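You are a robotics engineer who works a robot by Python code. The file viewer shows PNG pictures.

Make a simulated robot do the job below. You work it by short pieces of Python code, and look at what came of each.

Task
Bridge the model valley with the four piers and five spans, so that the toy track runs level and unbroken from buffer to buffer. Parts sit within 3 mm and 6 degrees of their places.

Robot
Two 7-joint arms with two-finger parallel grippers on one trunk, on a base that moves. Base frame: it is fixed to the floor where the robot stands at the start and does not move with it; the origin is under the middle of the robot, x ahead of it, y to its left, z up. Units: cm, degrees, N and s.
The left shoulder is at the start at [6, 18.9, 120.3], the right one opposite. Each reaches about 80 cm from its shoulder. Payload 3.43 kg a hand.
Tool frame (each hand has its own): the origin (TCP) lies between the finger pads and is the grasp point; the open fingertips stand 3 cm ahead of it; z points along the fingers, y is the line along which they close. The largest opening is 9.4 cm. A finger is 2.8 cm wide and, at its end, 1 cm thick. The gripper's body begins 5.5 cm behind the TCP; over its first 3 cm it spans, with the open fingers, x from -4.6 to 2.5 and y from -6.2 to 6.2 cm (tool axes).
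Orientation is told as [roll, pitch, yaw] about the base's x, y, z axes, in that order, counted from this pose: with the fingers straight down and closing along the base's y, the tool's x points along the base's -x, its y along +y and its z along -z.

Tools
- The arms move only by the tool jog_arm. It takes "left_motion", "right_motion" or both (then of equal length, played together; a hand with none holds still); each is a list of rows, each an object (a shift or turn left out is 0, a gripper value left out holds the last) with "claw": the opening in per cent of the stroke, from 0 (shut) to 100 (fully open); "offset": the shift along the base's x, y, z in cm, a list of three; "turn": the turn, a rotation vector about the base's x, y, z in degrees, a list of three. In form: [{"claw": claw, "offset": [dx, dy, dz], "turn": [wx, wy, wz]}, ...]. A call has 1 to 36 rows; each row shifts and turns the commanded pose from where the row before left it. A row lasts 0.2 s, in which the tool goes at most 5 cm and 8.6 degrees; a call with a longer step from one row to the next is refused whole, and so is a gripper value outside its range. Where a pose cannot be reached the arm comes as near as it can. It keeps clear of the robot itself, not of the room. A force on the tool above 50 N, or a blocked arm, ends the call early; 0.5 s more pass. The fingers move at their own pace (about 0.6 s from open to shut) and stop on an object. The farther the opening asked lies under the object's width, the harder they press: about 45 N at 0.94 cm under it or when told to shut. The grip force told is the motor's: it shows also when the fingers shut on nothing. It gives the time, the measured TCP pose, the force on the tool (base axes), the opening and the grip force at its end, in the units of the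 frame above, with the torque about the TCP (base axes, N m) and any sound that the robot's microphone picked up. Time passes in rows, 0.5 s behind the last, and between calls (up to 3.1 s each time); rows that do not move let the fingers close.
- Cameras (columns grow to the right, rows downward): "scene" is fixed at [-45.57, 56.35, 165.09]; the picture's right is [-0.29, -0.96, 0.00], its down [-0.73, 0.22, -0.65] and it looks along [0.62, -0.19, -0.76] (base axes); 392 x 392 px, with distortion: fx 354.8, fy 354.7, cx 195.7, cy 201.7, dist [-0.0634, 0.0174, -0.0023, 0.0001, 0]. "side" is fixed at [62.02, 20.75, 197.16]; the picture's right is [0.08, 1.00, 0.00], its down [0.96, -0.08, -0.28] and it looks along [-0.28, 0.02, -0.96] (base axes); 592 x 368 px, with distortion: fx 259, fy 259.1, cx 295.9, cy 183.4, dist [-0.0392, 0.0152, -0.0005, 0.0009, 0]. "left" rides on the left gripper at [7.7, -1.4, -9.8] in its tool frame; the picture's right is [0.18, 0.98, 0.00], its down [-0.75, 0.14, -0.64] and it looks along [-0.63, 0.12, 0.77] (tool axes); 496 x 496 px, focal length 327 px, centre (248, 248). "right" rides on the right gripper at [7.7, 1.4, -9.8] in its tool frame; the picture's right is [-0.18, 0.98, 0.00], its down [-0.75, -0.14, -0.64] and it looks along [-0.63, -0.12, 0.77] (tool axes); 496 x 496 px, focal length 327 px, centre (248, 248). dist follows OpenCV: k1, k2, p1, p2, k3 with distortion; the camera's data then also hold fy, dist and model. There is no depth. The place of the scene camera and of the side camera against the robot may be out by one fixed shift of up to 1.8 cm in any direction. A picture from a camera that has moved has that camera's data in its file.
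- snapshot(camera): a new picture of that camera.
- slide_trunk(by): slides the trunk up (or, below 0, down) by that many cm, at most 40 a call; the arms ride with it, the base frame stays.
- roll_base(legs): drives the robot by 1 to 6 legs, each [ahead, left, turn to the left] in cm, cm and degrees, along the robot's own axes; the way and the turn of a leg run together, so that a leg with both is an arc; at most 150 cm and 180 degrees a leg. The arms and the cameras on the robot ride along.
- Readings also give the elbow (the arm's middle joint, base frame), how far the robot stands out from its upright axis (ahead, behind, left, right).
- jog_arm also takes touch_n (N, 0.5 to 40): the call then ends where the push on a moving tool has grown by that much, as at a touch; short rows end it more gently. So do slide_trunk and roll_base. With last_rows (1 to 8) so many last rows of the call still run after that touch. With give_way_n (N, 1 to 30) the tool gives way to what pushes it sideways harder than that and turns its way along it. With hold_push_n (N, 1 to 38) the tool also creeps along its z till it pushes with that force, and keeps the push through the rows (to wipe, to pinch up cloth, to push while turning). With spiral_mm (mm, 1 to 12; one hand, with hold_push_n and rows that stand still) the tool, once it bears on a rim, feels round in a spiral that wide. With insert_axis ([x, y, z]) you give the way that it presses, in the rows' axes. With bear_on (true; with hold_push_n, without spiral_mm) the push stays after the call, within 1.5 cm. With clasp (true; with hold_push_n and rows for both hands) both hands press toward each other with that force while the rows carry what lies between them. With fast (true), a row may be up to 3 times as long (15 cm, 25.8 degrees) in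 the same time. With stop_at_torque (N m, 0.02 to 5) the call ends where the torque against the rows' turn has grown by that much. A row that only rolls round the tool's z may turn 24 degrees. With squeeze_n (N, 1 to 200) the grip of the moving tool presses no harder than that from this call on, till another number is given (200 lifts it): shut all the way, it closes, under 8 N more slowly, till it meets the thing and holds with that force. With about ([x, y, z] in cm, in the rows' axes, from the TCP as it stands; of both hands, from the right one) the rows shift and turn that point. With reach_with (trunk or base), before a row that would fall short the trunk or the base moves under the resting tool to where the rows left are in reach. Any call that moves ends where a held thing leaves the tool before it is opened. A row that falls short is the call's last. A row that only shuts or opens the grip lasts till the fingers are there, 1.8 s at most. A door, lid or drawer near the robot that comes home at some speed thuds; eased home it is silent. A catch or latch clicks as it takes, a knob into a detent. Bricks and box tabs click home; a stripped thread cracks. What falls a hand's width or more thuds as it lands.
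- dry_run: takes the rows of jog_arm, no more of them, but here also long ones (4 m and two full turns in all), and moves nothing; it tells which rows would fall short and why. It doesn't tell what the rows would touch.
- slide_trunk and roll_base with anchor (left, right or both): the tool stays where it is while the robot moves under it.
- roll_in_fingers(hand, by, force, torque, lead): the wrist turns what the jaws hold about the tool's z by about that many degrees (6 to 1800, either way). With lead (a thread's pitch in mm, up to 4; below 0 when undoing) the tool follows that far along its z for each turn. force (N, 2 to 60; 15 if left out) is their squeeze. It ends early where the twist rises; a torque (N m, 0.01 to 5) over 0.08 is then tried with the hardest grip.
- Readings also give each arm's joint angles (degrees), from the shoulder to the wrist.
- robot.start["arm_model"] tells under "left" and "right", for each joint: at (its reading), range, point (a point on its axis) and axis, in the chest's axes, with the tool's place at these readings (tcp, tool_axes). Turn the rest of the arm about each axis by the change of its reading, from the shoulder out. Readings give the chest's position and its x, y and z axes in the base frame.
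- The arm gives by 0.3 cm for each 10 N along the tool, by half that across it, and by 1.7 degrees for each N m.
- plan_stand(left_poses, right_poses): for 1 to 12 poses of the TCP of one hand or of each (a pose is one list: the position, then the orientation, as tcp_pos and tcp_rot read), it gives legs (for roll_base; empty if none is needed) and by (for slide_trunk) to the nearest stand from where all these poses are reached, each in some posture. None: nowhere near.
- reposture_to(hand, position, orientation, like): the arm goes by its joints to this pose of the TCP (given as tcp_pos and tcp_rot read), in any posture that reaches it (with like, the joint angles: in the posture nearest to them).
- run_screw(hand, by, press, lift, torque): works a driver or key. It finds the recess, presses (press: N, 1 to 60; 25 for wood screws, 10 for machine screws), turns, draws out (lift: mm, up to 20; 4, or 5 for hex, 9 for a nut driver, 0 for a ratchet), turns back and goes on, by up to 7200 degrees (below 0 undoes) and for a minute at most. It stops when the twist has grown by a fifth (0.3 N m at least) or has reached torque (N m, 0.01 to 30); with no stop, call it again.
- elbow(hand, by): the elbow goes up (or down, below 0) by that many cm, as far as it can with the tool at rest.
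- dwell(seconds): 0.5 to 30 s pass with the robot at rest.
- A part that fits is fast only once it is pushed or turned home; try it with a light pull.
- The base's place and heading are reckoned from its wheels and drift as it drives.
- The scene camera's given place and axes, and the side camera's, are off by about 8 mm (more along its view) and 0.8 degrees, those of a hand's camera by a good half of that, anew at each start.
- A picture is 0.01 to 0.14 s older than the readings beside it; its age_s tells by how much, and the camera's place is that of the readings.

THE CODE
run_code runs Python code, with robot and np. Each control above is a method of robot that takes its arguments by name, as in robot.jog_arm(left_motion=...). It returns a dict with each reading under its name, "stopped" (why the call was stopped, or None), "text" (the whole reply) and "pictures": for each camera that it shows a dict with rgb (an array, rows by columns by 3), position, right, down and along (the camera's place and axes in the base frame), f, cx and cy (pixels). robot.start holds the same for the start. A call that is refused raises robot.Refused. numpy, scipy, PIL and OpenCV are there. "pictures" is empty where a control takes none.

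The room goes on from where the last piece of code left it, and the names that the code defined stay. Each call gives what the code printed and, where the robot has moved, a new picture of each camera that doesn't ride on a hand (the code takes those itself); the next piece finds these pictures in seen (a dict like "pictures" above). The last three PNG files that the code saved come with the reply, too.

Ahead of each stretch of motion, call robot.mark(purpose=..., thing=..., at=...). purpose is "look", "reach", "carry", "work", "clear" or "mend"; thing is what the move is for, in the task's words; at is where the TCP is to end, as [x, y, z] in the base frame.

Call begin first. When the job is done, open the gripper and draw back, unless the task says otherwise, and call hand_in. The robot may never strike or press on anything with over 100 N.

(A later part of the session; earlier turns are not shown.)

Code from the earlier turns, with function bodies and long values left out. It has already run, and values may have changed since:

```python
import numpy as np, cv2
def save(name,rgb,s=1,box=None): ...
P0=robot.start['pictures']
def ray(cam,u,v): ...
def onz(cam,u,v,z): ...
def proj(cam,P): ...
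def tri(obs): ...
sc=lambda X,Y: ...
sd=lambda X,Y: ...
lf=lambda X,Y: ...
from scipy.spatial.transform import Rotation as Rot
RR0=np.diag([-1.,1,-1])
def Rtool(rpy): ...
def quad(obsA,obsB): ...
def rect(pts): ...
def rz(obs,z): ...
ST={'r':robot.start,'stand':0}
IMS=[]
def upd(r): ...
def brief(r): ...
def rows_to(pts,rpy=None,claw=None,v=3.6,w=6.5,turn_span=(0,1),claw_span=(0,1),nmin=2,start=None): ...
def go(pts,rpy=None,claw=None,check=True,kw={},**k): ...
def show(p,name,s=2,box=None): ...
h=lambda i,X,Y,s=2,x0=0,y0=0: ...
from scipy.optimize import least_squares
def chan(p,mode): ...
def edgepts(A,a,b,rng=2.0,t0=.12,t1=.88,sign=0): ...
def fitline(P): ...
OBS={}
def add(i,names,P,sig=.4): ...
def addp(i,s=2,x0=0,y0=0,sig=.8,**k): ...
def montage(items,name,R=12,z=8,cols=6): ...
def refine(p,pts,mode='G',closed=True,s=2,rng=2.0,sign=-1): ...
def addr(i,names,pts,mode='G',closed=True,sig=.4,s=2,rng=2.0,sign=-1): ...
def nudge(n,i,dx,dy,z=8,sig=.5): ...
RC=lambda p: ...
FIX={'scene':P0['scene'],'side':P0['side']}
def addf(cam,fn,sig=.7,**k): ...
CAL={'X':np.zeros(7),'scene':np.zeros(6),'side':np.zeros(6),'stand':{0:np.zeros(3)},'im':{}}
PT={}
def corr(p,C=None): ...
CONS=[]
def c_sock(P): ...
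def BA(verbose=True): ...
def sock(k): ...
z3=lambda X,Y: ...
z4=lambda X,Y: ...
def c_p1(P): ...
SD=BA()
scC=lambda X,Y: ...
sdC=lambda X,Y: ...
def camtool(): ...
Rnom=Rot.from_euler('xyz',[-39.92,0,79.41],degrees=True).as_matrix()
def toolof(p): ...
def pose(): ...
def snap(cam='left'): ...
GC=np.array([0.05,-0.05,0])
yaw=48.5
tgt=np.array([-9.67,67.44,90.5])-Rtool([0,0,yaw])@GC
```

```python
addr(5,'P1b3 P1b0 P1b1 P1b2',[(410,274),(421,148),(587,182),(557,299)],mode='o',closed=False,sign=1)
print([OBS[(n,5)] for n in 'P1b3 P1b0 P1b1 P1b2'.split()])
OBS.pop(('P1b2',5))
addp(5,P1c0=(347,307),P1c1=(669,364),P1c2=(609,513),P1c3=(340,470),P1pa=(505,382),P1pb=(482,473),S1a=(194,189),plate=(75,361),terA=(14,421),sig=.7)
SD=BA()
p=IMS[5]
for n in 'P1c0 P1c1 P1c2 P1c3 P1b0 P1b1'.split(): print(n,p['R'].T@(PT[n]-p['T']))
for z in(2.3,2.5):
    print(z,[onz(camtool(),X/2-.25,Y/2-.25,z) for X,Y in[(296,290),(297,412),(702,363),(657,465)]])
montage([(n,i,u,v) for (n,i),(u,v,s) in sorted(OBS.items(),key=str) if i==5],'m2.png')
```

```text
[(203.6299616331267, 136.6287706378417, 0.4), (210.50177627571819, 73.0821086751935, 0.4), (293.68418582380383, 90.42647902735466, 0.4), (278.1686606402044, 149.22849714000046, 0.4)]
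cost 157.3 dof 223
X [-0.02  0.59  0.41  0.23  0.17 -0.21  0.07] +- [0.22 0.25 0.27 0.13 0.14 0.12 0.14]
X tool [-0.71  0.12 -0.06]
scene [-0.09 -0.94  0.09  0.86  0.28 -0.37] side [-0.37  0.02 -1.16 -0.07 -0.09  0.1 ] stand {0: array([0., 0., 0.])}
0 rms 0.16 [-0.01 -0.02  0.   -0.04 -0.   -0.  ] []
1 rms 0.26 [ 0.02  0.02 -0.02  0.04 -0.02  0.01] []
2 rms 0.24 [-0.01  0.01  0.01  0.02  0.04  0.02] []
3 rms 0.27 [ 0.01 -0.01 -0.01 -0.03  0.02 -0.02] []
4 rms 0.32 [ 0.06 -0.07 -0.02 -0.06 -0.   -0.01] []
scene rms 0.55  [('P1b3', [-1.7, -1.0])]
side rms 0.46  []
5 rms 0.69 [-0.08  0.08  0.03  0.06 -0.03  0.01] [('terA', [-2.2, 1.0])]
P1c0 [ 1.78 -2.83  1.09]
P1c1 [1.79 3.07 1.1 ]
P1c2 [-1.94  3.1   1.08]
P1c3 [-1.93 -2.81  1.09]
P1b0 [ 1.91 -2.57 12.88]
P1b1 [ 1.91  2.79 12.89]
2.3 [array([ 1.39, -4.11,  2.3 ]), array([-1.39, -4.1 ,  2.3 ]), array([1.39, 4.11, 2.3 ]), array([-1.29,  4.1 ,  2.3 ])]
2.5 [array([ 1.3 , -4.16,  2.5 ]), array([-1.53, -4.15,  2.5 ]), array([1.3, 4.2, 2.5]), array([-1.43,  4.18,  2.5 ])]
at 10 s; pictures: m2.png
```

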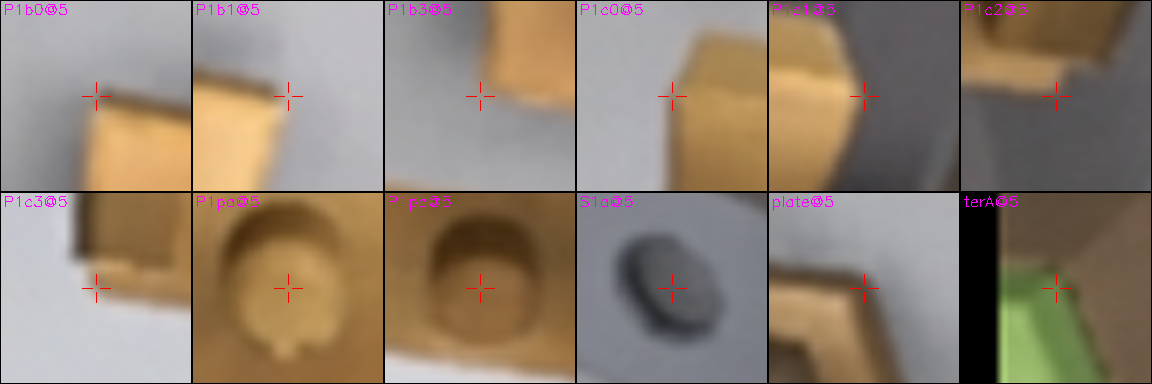

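```python
for a in [('P1b0',5,0,4),('P1b1',5,-3,5),('P1b3',5,3,-3),('P1c0',5,-3,0),('P1c1',5,-7,-5),('P1c2',5,2,0),('P1c3',5,-5,8),('P1pa',5,2,7),('P1pb',5,5,12),('S1a',5,-3,0),('plate',5,-8,3),('terA',5,-26,14)]: nudge(*a)
def grip(n=30):
    r=upd(robot.jog_arm(left_motion=[{'claw':0}],squeeze_n=n));ST['claw']=0;brief(r);return r
grip(30)
show(snap(),'b2.png')
```

```text
{'t': 11.6, 'stopped': None, 'tcp_pos': [-9.48, 67.4, 90.35], 'tcp_rot': [0.2, -0.1, 48.2], 'force': [-0.2, 0.6, 0.5], 'torque': [0.02, 0.05, 0.03], 'gripper_width': 5.98, 'finger_force': 27.3, 'joint angles': [107.7, 64.7, 5.3, 69.1, 0.0, 40.6, -59.4], 'robot x, y, heading': [-0.12, 0.05, 0.0], 'chest position': [-0.06, 0.17, 120.19]}
img 6 [-9.6  67.4  90.64] [ 0.19 -0.13 48.38]
at 12 s; pictures: scene, side, b2.png
```

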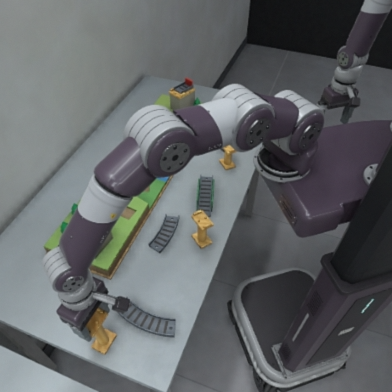

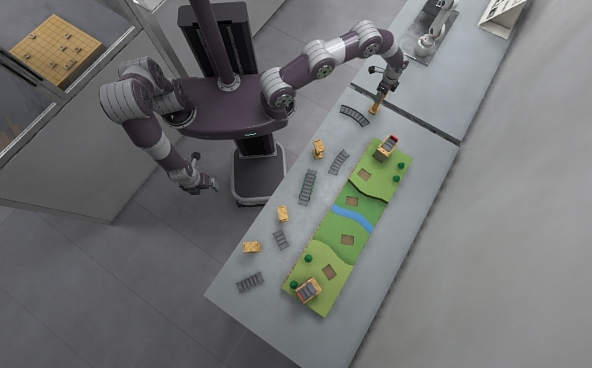

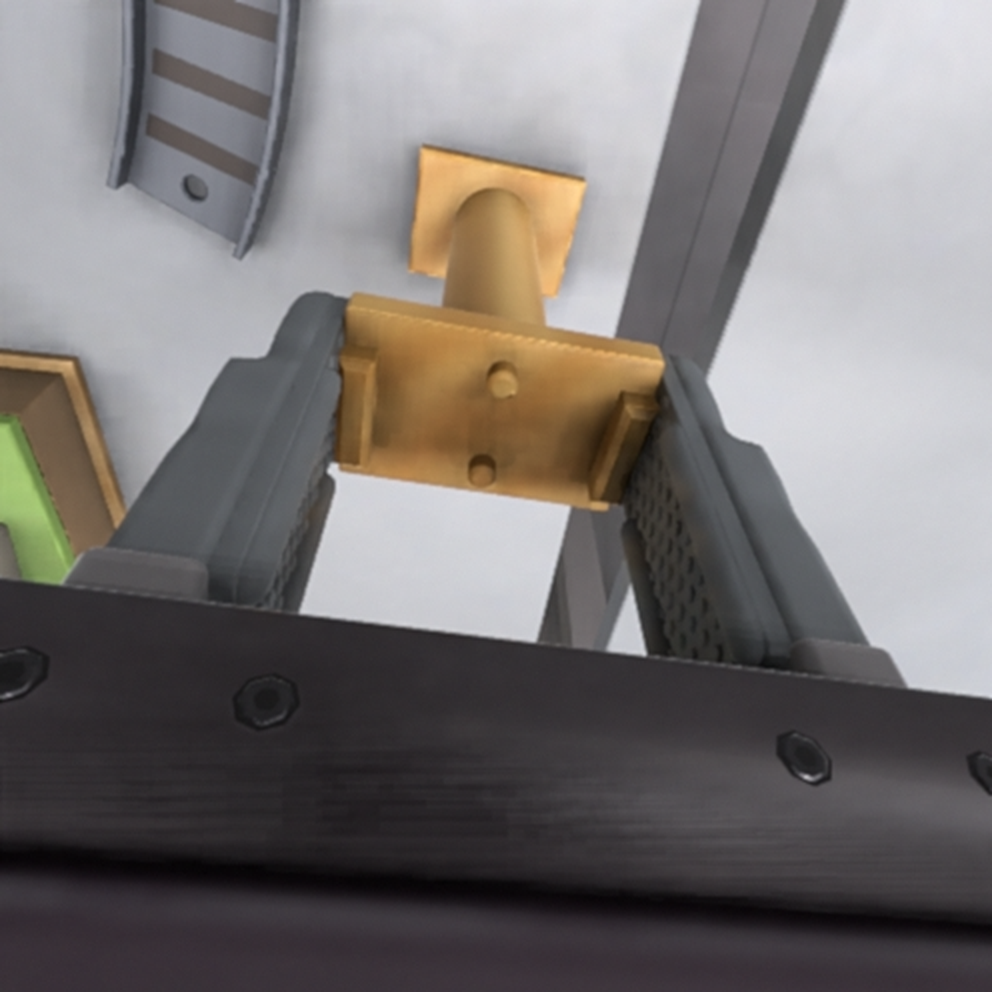

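```python
B=sock('B');print(B)
T,_=pose()
robot.mark(purpose='carry',thing='tallest pier',at=[38.2,48.4,91.3])
go([T+[0.2,-0.2,3],(-3,62,97),(13,51.5,97.5),(30,48.6,97.5),(38.2,48.4,96)],(0,0,-15.3),turn_span=(.1,.95))
show(snap(),'c1.png'); show(IMS[-1],'c1z.png',8,(190,40,320,170))
```

```text
(array([38.35, 48.55, 78.27]), np.float64(5.52), np.float64(74.6), np.float64(4.18), np.float64(-15.3))
{'t': 13.5, 'stopped': 'stopped in row 8 (left hand): the held thing left the tool; the commanded pose is now the measured one', 'tcp_pos': [-3.66, 62.7, 96.52], 'tcp_rot': [0.3, -0.3, 40.9], 'force': [-0.5, -0.2, -0.2], 'torque': [-0.01, 0.0, 0.01], 'gripper_width': 2.4, 'finger_force': 0.1, 'joint angles': [102.3, 44.8, 11.1, 89.8, 0.1, 33.7, -61.6], 'robot x, y, heading': [-0.12, 0.05, 0.0], 'chest position': [-0.09, 0.23, 120.27]}
  >> stopped in row 8 (left hand): the held thing left the tool; the commanded pose is now the measured one
img 7 [-3.63 62.62 96.59] [ 0.41 -0.28 40.89]
at 14 s; pictures: scene, side, c1.png, c1z.png
```

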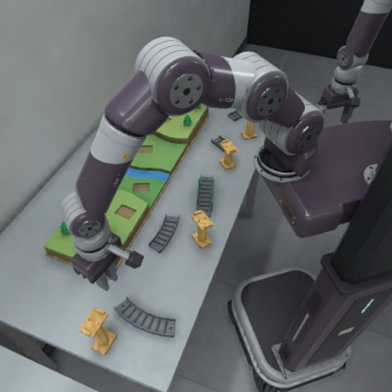

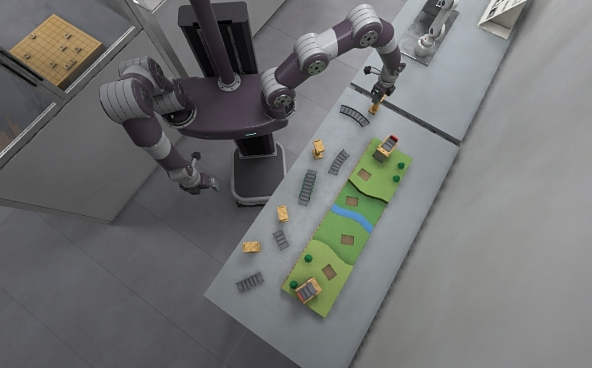

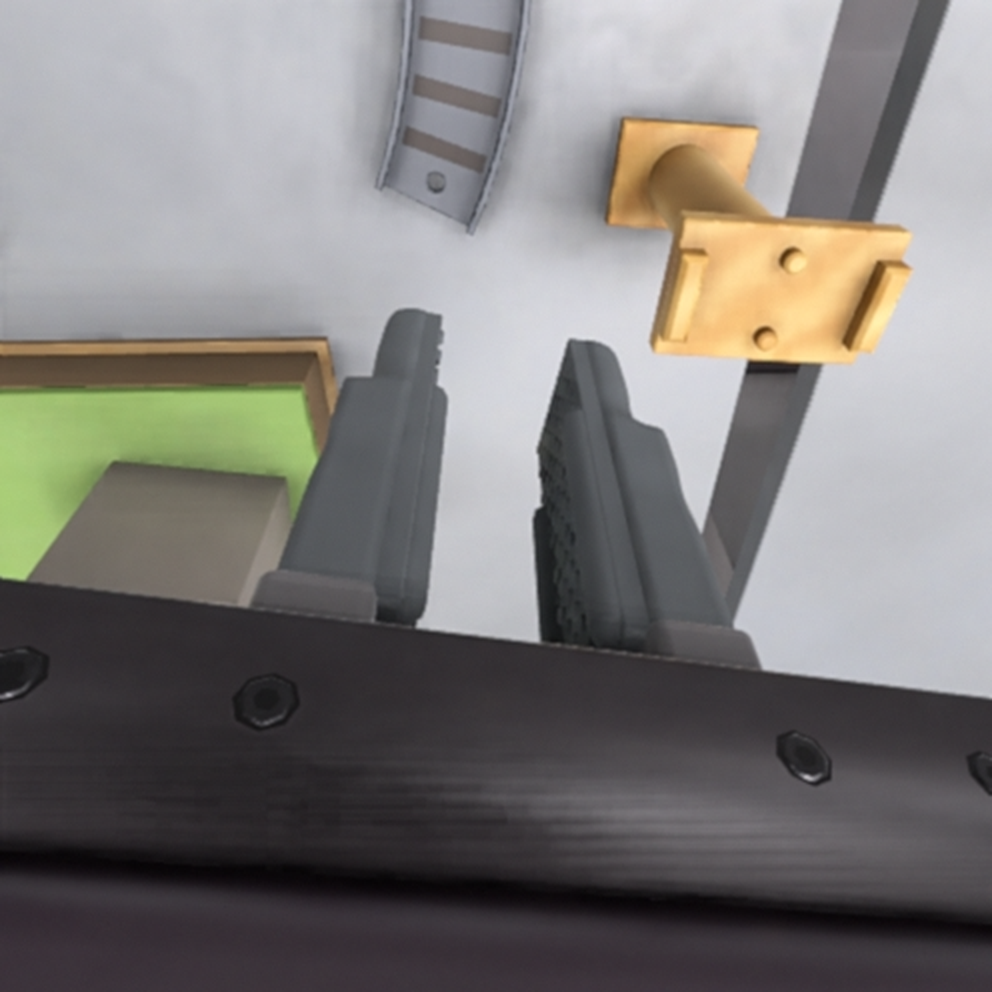

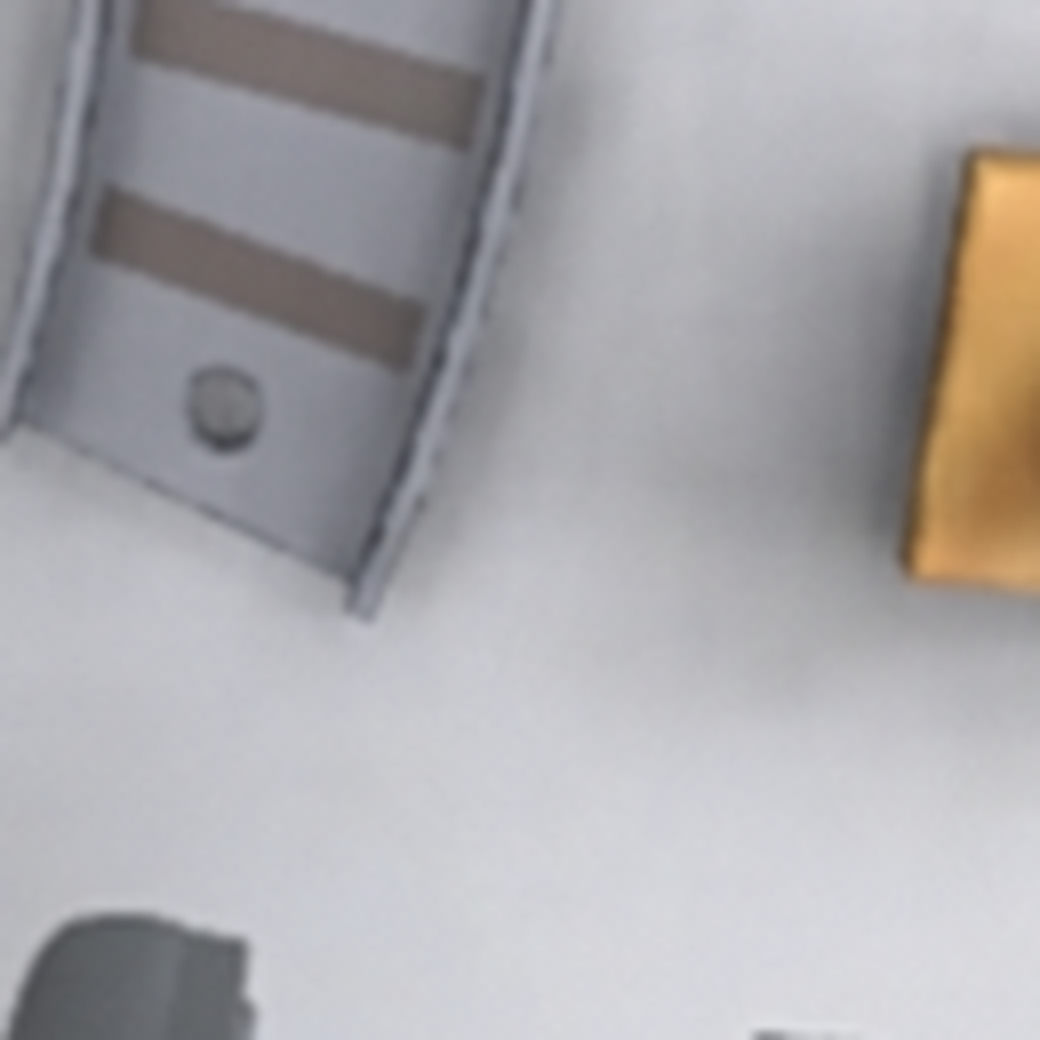

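```python
print(ST['r']['text'])
SD=BA()
addp(7,S1a=(436,182),plate=(327,341),terA=(303,391),ab1base=(287,477),sig=.6)
SD=BA(False);print(CAL['im'][7])
hc=lambda i,X,Y,s=2,x0=0,y0=0:(corr(IMS[i]),x0+(X+.5)/s-.5,y0+(Y+.5)/s-.5)
print('before',rect(np.array([PT['P1c'+str(j)] for j in range(4)])),PT['P1b0'])
print('now',rz([hc(7,683,219),hc(7,911,231),hc(7,853,365),hc(7,657,354)],PT['P1c0'][2]),onz(*hc(7,625,119),PT['P1b0'][2]))
show(IMS[6],'g1.png',8,(130,135,250,255));show(IMS[6],'g2.png',8,(270,160,390,280));show(IMS[7],'g3.png',6,(295,50,465,195))
```

```text
t: 13.5
left_tcp_pos: [-3.66, 62.7, 96.52]
left_tcp_rot: [0.3, -0.3, 40.9]
left_force: [-0.5, -0.2, -0.2]
left_torque: [-0.01, 0.0, 0.01]
left_gripper_width: 2.4
left_finger_force: 0.1
left_joint angles: [102.3, 44.8, 11.1, 89.8, 0.1, 33.7, -61.6]
left_elbow: [0.42, 44.52, 137.75]
right_tcp_pos: [31.89, -13.86, 97.41]
right_tcp_rot: [0.0, 0.0, 0.1]
right_force: [0.3, -0.5, -0.2]
right_torque: [0.0, -0.03, 0.01]
right_gripper_width: 9.42
right_finger_force: 0.1
right_joint angles: [-10.5, 17.1, 29.2, 124.2, 0.0, 9.6, 10.4]
right_elbow: [23.85, -15.32, 143.86]
left joints allow a turn about the tool's z of: [110.0, -230.0]
trunk travel left (down, up): [-77.5, 21.5]
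robot x, y, heading: [-0.12, 0.05, 0.0]
stands out: [36.5, 23.0, 67.9, 26.2]
chest position: [-0.09, 0.23, 120.27]
chest axes: [[1.0, -0.0002, 0.0011], [0.0002, 1.0, -0.0025], [-0.0011, 0.0025, 1.0]]
stopped in row 8 (left hand): the held thing left the tool; the commanded pose is now the measured one
cost 128.4 dof 223
X [-0.06  0.53  0.35  0.25  0.15 -0.2   0.06] +- [0.22 0.25 0.27 0.13 0.14 0.12 0.14]
X tool [-0.63  0.05 -0.07]
scene [-0.06 -1.05  0.13  0.83  0.29 -0.36] side [-0.48 -0.02 -1.26 -0.07 -0.11  0.12] stand {0: array([0., 0., 0.])}
0 rms 0.16 [-0.01 -0.02  0.01 -0.04 -0.    0.  ] []
1 rms 0.26 [ 0.02  0.02 -0.01  0.05 -0.01  0.02] []
2 rms 0.24 [-0.01  0.01  0.01  0.03  0.04  0.02] []
3 rms 0.23 [ 0.02 -0.02 -0.   -0.03  0.   -0.01] []
4 rms 0.24 [ 0.06 -0.07 -0.01 -0.05 -0.04 -0.02] []
scene rms 0.54  [('P1b3', [-1.7, -0.8])]
side rms 0.46  []
5 rms 0.24 [-0.07  0.08  0.01  0.03  0.02  0.02] []
[-0.01 -0.01  0.   -0.01  0.01 -0.01]
before (array([-9.53, 67.42, 89.36]), np.float64(5.92), np.float64(138.3), np.float64(3.73), np.float64(48.7)) [-8.85 64.13 77.52]
now (array([-9.58, 67.32, 89.37]), np.float64(5.84), np.float64(138.4), np.float64(3.78), np.float64(50.1)) [-8.95 64.08 77.52]
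at 14 s; pictures: g1.png, g2.png, g3.png
```

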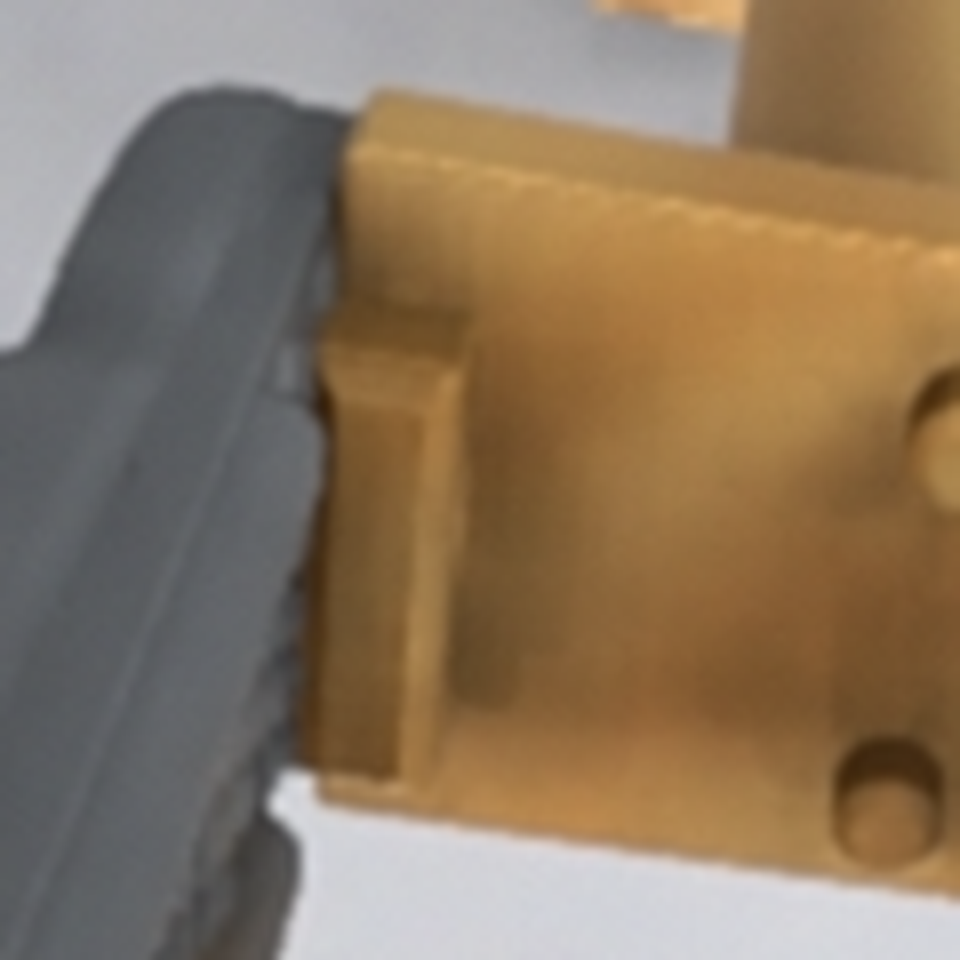

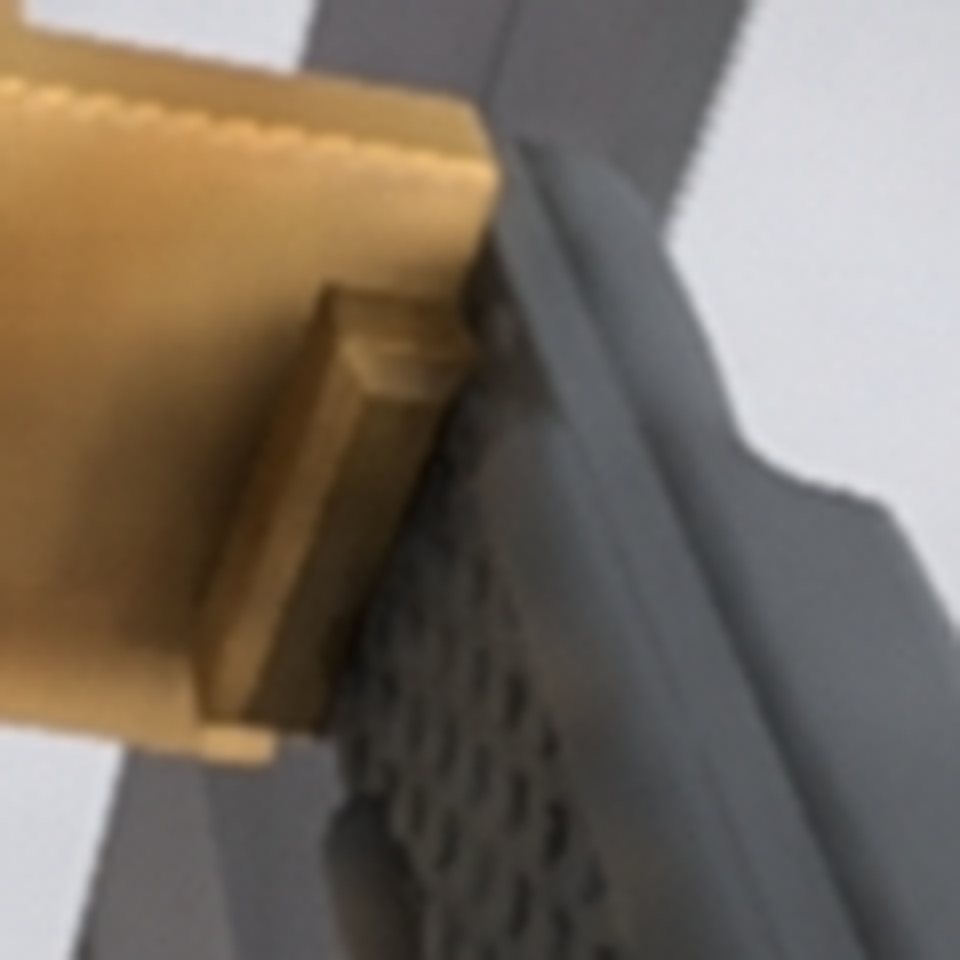

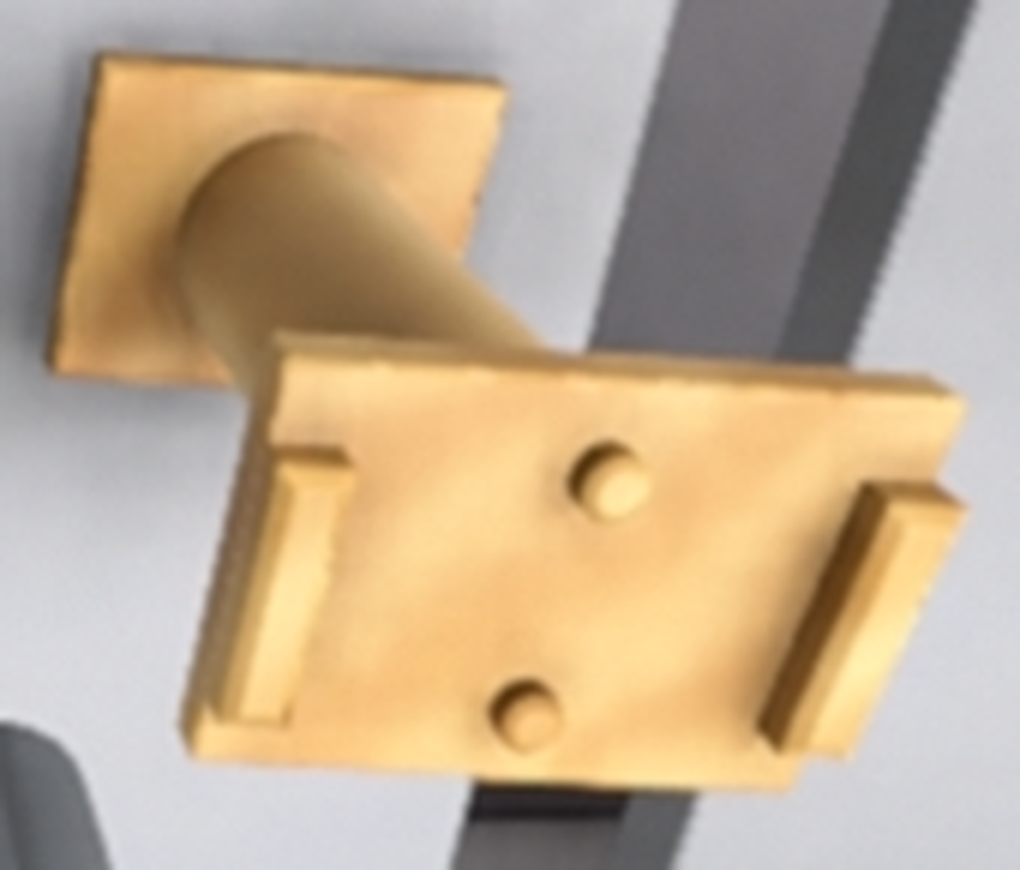

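```python
ct=camtool()
F=lambda X,Y,z:onz(ct,X/2-.25,Y/2-.25,z)
for z in(1,1.5,2,2.3,2.6,3):
    R_=[F(*q,z) for q in[(733,369),(702,363),(570,339)]];L_=[F(*q,z) for q in[(259,283),(296,290),(440,315)]]
    print(z,'gap',[round(a[1]-b[1],2) for a,b in zip(R_,L_)],'x',R_[0][0].round(2),L_[0][0].round(2))
# finger side plane x=1.4: rail end and others
def onx(X,Y,x):
    o,d=ray(ct,X/2-.25,Y/2-.25);return o+d*(x-o[0])/d[0]
print('rail end near L',onx(440,388,1.4),'tip',onx(440,315,1.4),'shell tip',onx(410,309,1.4),'rail far end R',onx(536,515,-1.4),'tip far R',onx(538,448,-1.4))
show(IMS[7],'g1.png',6,(170,145,330,325))
show(dict(rgb=P0['right']['rgb']),'g2.png',6,(335,140,455,310))
save('g3.png',P0['scene']['rgb'],12,(175,60,240,120))
```

```text
1 gap [np.float64(8.58), np.float64(7.35), np.float64(2.36)] x 2.07 2.09
1.5 gap [np.float64(8.98), np.float64(7.69), np.float64(2.47)] x 1.84 1.86
2 gap [np.float64(9.37), np.float64(8.03), np.float64(2.57)] x 1.61 1.63
2.3 gap [np.float64(9.61), np.float64(8.23), np.float64(2.64)] x 1.47 1.49
2.6 gap [np.float64(9.84), np.float64(8.43), np.float64(2.7)] x 1.33 1.36
3 gap [np.float64(10.16), np.float64(8.7), np.float64(2.79)] x 1.15 1.17
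rail end near L [ 1.4  -1.25 -0.27] tip [ 1.4  -1.44  2.53] shell tip [ 1.4  -2.05  2.55] rail far end R [-1.4   1.06  0.13] tip far R [-1.4   1.22  2.52]
at 14 s; pictures: g1.png, g2.png, g3.png
```

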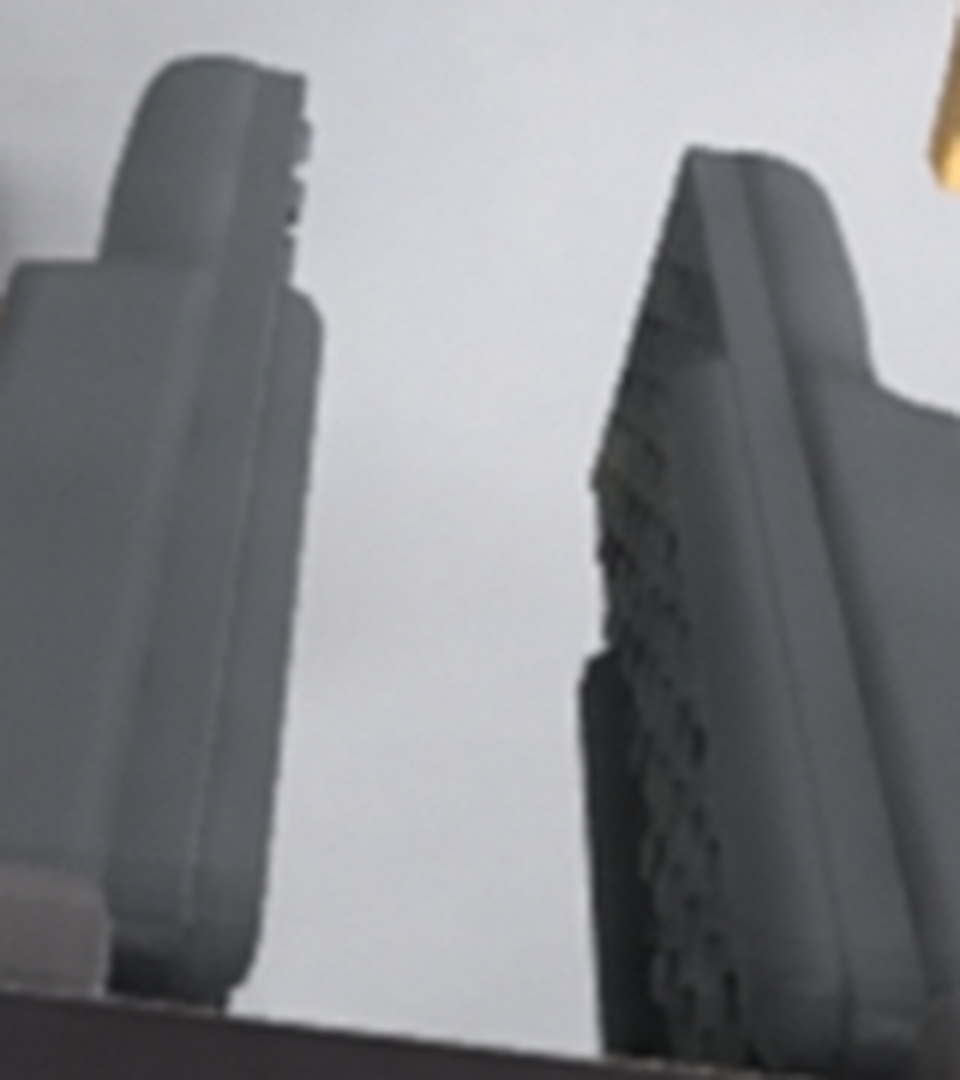

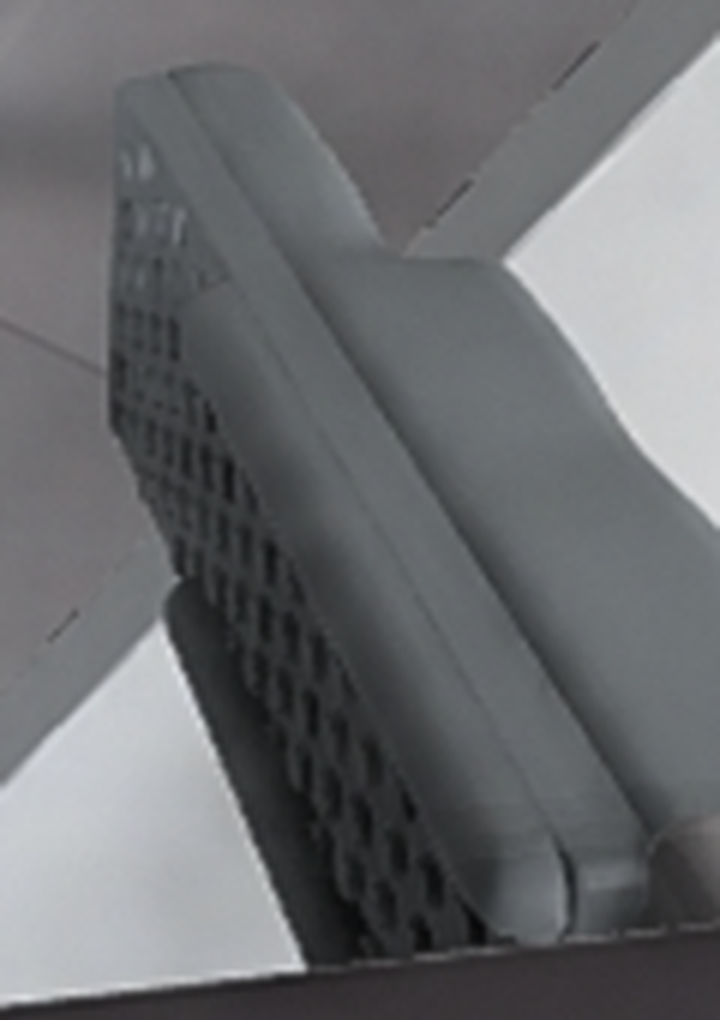

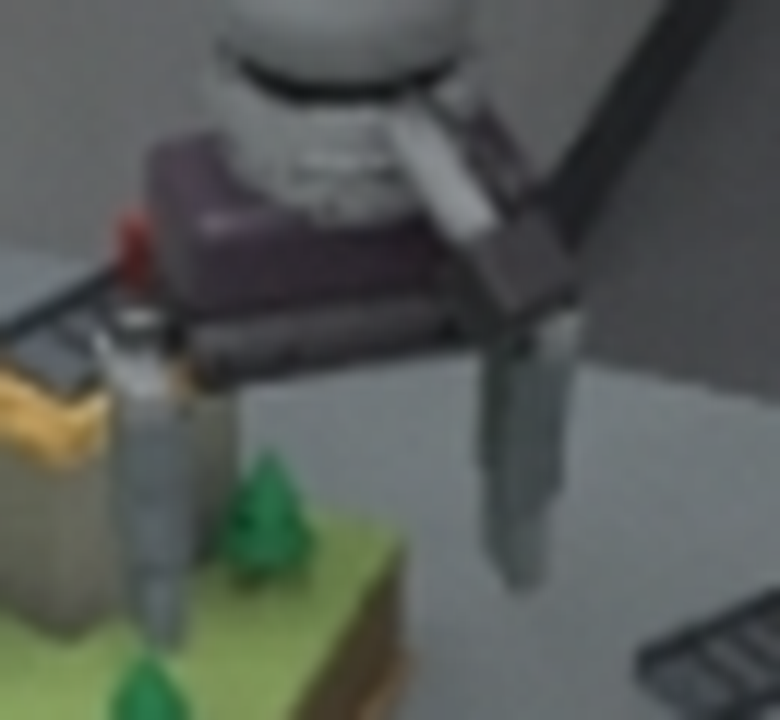

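```python
robot.mark(purpose='mend',thing='tallest pier',at=[-9.55,67.35,88.55])
ST['claw']=26
go([(-7,65.5,96.5),(-9.55,67.35,94.5)],(0,0,138.4),claw=72,w=8)
show(snap(),'d1.png'); show(IMS[-1],'d1z.png',6,(160,30,330,230))
```

```text
{'t': 17.6, 'stopped': None, 'tcp_pos': [-9.75, 67.69, 94.29], 'tcp_rot': [0.3, 0.3, 138.1], 'force': [-0.5, -0.2, -0.3], 'torque': [-0.03, 0.03, 0.0], 'gripper_width': 6.76, 'finger_force': 0.1, 'joint angles': [107.8, 59.5, 6.2, 69.3, -0.1, 45.3, 30.4], 'robot x, y, heading': [-0.12, 0.05, 0.0], 'chest position': [-0.08, 0.09, 120.24]}
img 8 [-9.68 67.54 94.48] [  0.31   0.24 138.11]
at 18 s; pictures: scene, side, d1.png, d1z.png
```

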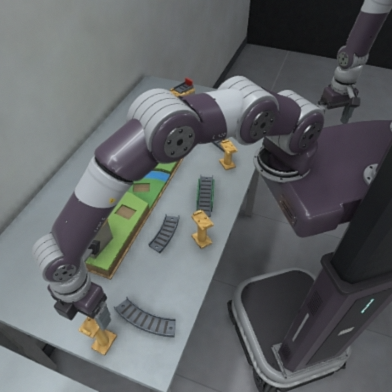

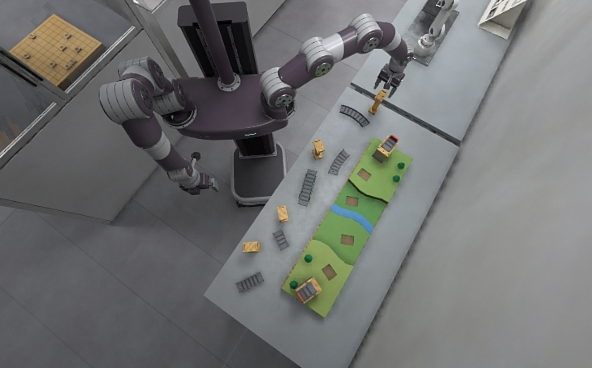

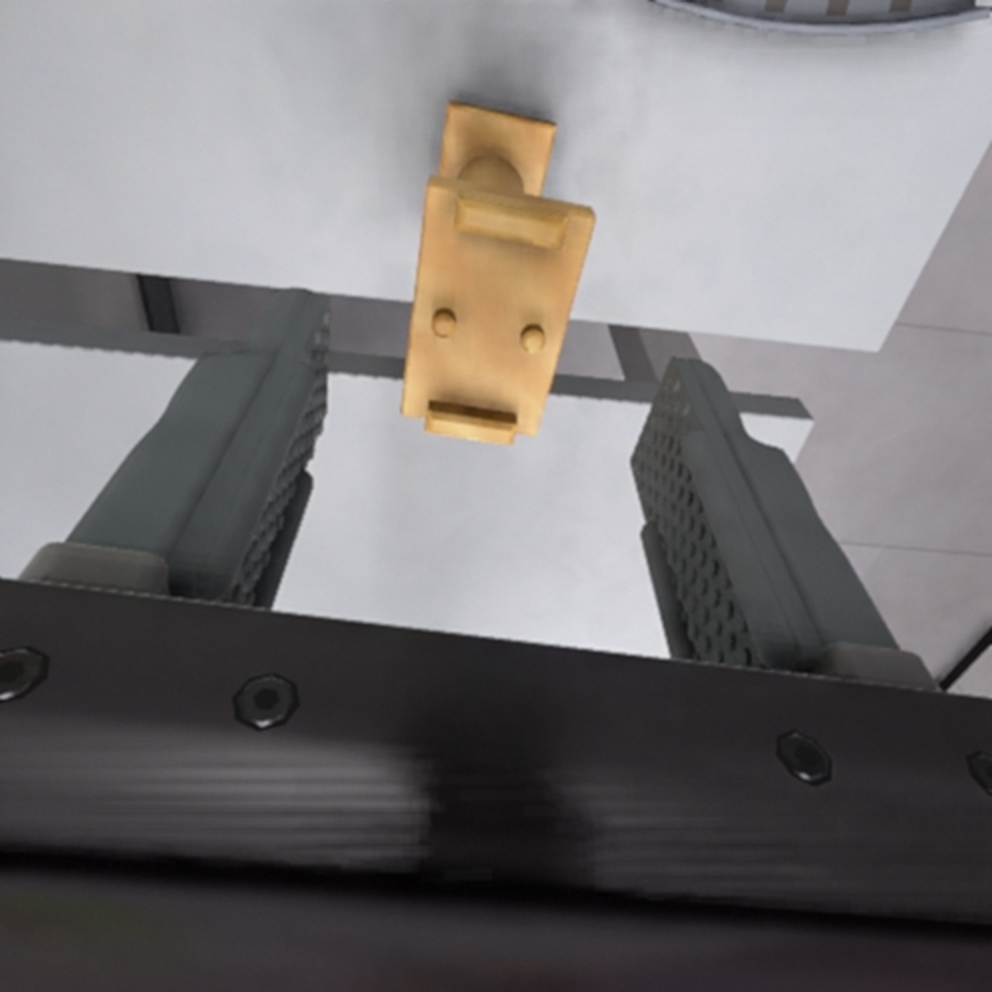

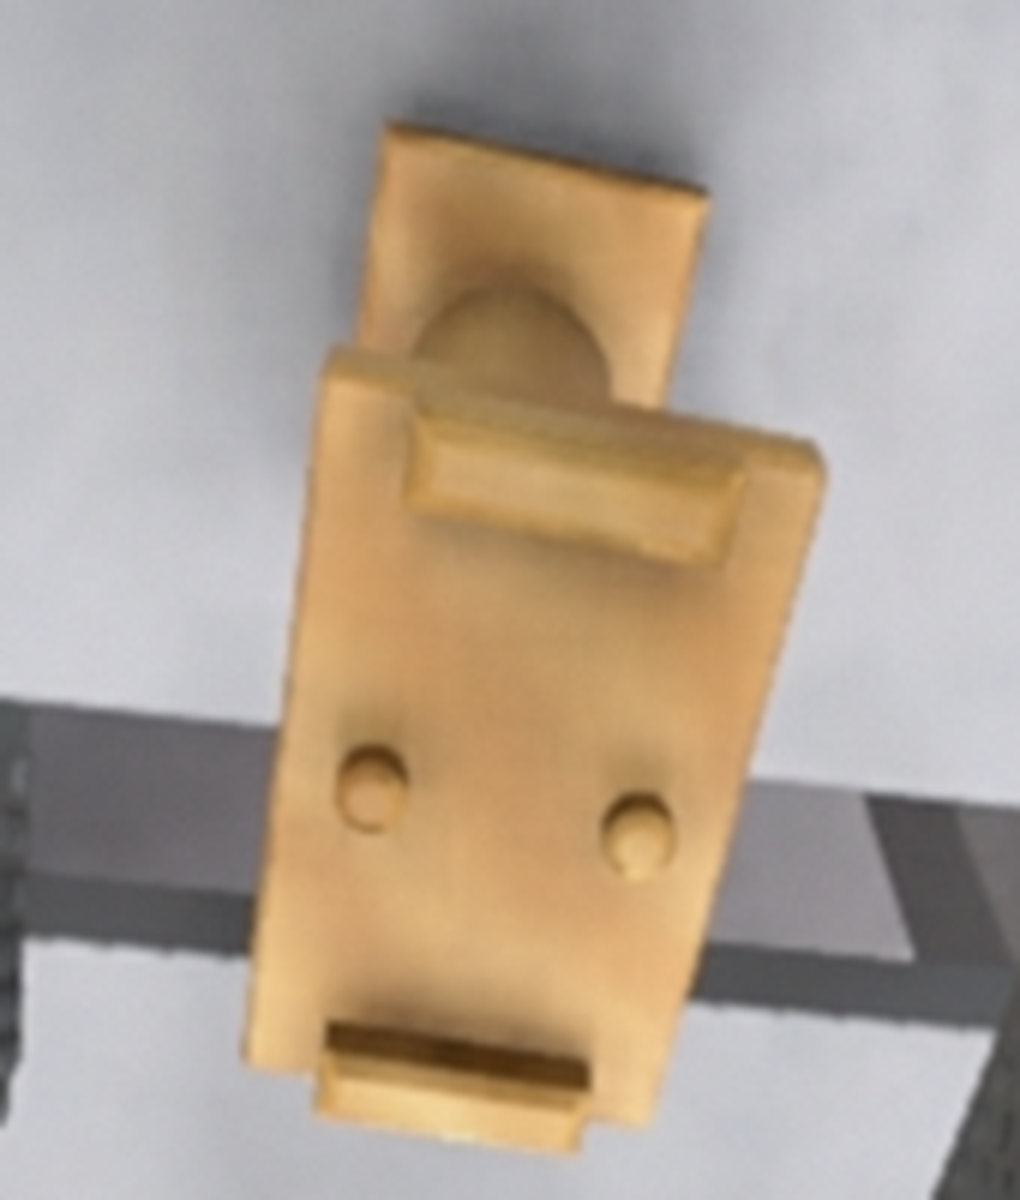

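```python
addp(8,6,160,30,.4,Q1c3=(322,380),Q1c0=(828,477),Q1c1=(653,1129),Q1c2=(243,1062),Q1pa=(637,853),Q1pb=(370,804),Q1b3=(386,130),Q1b0=(711,199))
addp(7,6,295,50,.4,Q1c0=(281,351),Q1c1=(968,397),Q1c2=(791,792),Q1c3=(198,758),Q1pa=(617,489),Q1pb=(533,722),Q1b0=(103,57),Q1b1=(507,87),Q1b3=(57,372))
def c_q1(P):
    r=[];q=np.array([P['Q1c'+str(j)] for j in range(4)])
    r+=list((q[:,2]-q[:,2].mean())/.02); r+=list((q[0]+q[2]-q[1]-q[3])[:2]/.02)
    for n in 'c0 c1 c2 c3 b0 b3 pa pb'.split():
        r.append((P['Q1'+n][2]-P['P1'+n][2])/.02); r+=list((P['Q1'+n]-P['P1'+n])[:2]/.15)
    r+=list(((P['Q1pa']+P['Q1pb'])/2-q.mean(0))[:2]/.02)
    return r
CONS.append(c_q1)
import inspect
_src=None
SIGP=[.06]*3+[.12]*3
def BA(verbose=True):
    from collections import Counter
    cnt=Counter(n for n,i in OBS); names=[n for n in cnt if cnt[n]>=2]
    ob=[(n,i)+OBS[(n,i)] for n,i in OBS if n in names]
    ids=sorted({i for n,i,*_ in ob if isinstance(i,int)}); stands=sorted({IMS[i]['stand'] for i in ids}-{0})
    cam=lambda i,C:corr(IMS[i] if isinstance(i,int) else i,C)
    for n in names:
        if n not in PT: PT[n]=tri([(cam(i,CAL),u,v) for m,i,u,v,s in ob if m==n])[0]
    x0=np.r_[CAL['X'],CAL['scene'],CAL['side'],np.ravel([CAL['im'].get(i,np.zeros(6)) for i in ids]),np.ravel([CAL['stand'].get(s,np.zeros(3)) for s in stands]),np.ravel([PT[n] for n in names])]
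    pri=np.r_[[.4]*3,[.35]*3,.15,([1.2]*3+[.6]*3)*2,SIGP*len(ids),[2,2,2]*len(stands)]
    grp={}
    for n,i,u,v,s in ob: grp.setdefault(i,[]).append((names.index(n),u,v,s))
    grp={i:np.array(g) for i,g in grp.items()}
    def unpack(x):
        C={'X':x[:7],'scene':x[7:13],'side':x[13:19]};k=19
        C['im']={i:x[k+6*j:k+6*j+6] for j,i in enumerate(ids)};k+=6*len(ids)
        C['stand']={s:x[k+3*j:k+3*j+3] for j,s in enumerate(stands)};C['stand'][0]=np.zeros(3);k+=3*len(stands)
        return C,x[k:].reshape(-1,3)
    def res(x):
        C,Q=unpack(x);r=[x[:len(pri)]/pri,[(Rnom@x[:3])[2]/.02]]
        for i,g in grp.items():
            e=((proj(cam(i,C),Q[g[:,0].astype(int)])-g[:,1:3])/g[:,3:4]).ravel(); r.append(e*np.sqrt(2/(np.sqrt(1+e*e/4)+1)))
        P=dict(zip(names,Q))
        for c in CONS: r.append(np.array(c(P)))
        return np.concatenate(r)
    x=x0.copy()
    for it in range(5):
        r0=res(x);J=np.empty((len(r0),len(x)))
        for k in range(len(x)):
            y=x.copy();y[k]+=1e-5;J[:,k]=(res(y)-r0)/1e-5
        H=J.T@J+1e-4*np.eye(len(x));dx=-np.linalg.solve(H,J.T@r0);a=1
        while np.sum(res(x+a*dx)**2)>r0@r0 and a>.01:a/=2
        x=x+a*dx
        if abs(dx).max()<2e-3:break
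    C,Q=unpack(x);CAL.update(C);PT.update(dict(zip(names,Q)));r0=res(x)
    sd_=np.sqrt(np.diag(np.linalg.inv(H)))
    if verbose:
        print('cost',round(r0@r0,1),'dof',len(r0)-len(x));print('X',C['X'],'+-',sd_[:7],'X tool',Rnom@C['X'][:3],'stand',C['stand'])
        for i,g in grp.items():
            e=proj(cam(i,C),Q[g[:,0].astype(int)])-g[:,1:3]
            bad=[(names[int(a[0])],b.round(1).tolist()) for a,b in zip(g,e) if np.linalg.norm(b)>2.5*a[3]]
            if bad or(isinstance(i,int) and i>=len(IMS)-verbose*5): print(i,'rms',np.sqrt((e**2).mean()).round(2),C['im'].get(i,''),bad)
    return dict(zip(names,sd_[len(pri):].reshape(-1,3)))
import time;t0=time.time();SD=BA(2);print(time.time()-t0)
cap=rect(np.array([PT['Q1c'+str(j)] for j in range(4)]));print(cap,PT['Q1b0'],PT['Q1pa'])
for k in 'ABCD': print(k,sock(k))
ct=camtool()
for z in(2.3,2.5):
    print(z,[F(X,Y,z) for X,Y in[(259,283),(264,407),(733,369),(685,470)]])
```

```text
cost 146.0 dof 272
X [ 0.09  0.55  0.46  0.21  0.14 -0.25  0.08] +- [0.06 0.05 0.04 0.12 0.12 0.09 0.14] X tool [-0.69  0.22 -0.  ] stand {0: array([0., 0., 0.])}
0 rms 0.15 [-0.02 -0.03  0.02 -0.04 -0.01  0.01] []
1 rms 0.26 [ 0.02  0.02 -0.02  0.07  0.    0.02] []
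2 rms 0.24 [-0.    0.02  0.01  0.01  0.04  0.03] []
3 rms 0.26 [ 0.02 -0.03  0.01 -0.03  0.01 -0.  ] []
4 rms 0.23 [ 0.06 -0.09 -0.02 -0.04 -0.02  0.02] []
scene rms 0.54  [('P1b3', [-1.7, -0.8])]
5 rms 0.26 [-0.07  0.09 -0.01  0.01  0.01  0.03] []
7 rms 0.36 [-0.01  0.02  0.   -0.04  0.01 -0.09] []
8 rms 0.29 [-0.   -0.01  0.01  0.04  0.05  0.02] []
1.090075969696045
(array([-9.65, 67.54, 89.25]), np.float64(5.87), np.float64(138.2), np.float64(3.76), np.float64(48.8)) [-8.97 64.29 77.4 ] [-10.38  66.75  89.69]
A (array([26.77, 55.48, 81.02]), np.float64(5.51), np.float64(44.2), np.float64(4.18), np.float64(-45.8))
B (array([38.31, 48.63, 78.24]), np.float64(5.52), np.float64(74.6), np.float64(4.18), np.float64(-15.3))
C (array([55.74, 43.83, 79.44]), np.float64(5.52), np.float64(74.5), np.float64(4.18), np.float64(-15.5))
D (array([68.38, 33.89, 82.29]), np.float64(5.51), np.float64(29.8), np.float64(4.18), np.float64(-60.2))
2.3 [array([ 1.44, -4.69,  2.3 ]), array([-1.35, -4.69,  2.3 ]), array([1.42, 4.85, 2.3 ]), array([-1.25,  4.85,  2.3 ])]
2.5 [array([ 1.35, -4.75,  2.5 ]), array([-1.49, -4.75,  2.5 ]), array([1.33, 4.95, 2.5 ]), array([-1.39,  4.95,  2.5 ])]
at 18 s; pictures: none, as the robot has not moved
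```

```python
GC=np.array([0.0,0.08,0])
def true_pose(p):
    "tool pose of a picture after the adjustment"
    e=CAL['im'].get(p['id'],np.zeros(6)); return p['T']+e[:3],Rot.from_rotvec(e[3:],degrees=True).as_matrix()@p['R']
yaw=138.4; tgt=np.array([-9.65,67.54,88.45])-Rtool([0,0,yaw])@GC
robot.mark(purpose='reach',thing='tallest pier',at=tgt.tolist())
go([tgt],(0,0,yaw),claw=60,v=2.0,turn_span=(0,.6))
show(snap(),'e0.png')
grip(200)
show(snap(),'e1.png')
robot.mark(purpose='carry',thing='tallest pier',at=[38.3,48.6,89.4])
T,_=pose()
go([T+[0,0,2]],claw=0,v=1.2)
show(snap(),'e2.png')
```

```text
{'t': 19.0, 'stopped': None, 'tcp_pos': [-9.51, 67.64, 88.39], 'tcp_rot': [-0.3, -0.1, 138.5], 'force': [0.1, -0.7, -0.5], 'torque': [-0.03, 0.01, -0.02], 'gripper_width': 5.68, 'finger_force': 0.1, 'joint angles': [107.8, 66.6, 7.9, 65.5, 0.4, 39.7, 30.3], 'robot x, y, heading': [-0.12, 0.05, 0.0], 'chest position': [-0.08, 0.1, 120.24]}
img 9 [-9.61 67.5  88.45] [ -0.32  -0.11 138.55]
{'t': 20.0, 'stopped': None, 'tcp_pos': [-9.53, 67.63, 88.4], 'tcp_rot': [-0.3, -0.1, 138.4], 'force': [0.6, -0.3, 0.5], 'torque': [0.0, -0.02, -0.01], 'gripper_width': 4.14, 'finger_force': 45.1, 'joint angles': [107.8, 66.6, 7.9, 65.3, 0.3, 39.8, 30.3], 'robot x, y, heading': [-0.12, 0.05, 0.0], 'chest position': [-0.07, 0.08, 120.24]}
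img 10 [-9.63 67.49 88.46] [ -0.24  -0.06 138.52]
{'t': 20.9, 'stopped': None, 'tcp_pos': [-9.53, 67.63, 90.5], 'tcp_rot': [-0.3, -0.1, 138.4], 'force': [-0.9, -0.4, -0.6], 'torque': [0.0, 0.01, 0.01], 'gripper_width': 4.14, 'finger_force': 45.1, 'joint angles': [107.9, 63.8, 7.7, 66.9, 0.3, 41.2, 30.3], 'robot x, y, heading': [-0.12, 0.05, 0.0], 'chest position': [-0.08, 0.08, 120.24]}
img 11 [-9.77 67.62 90.49] [ -0.23  -0.11 138.36]
at 21 s; pictures: scene, side, e0.png, e1.png, e2.png
```

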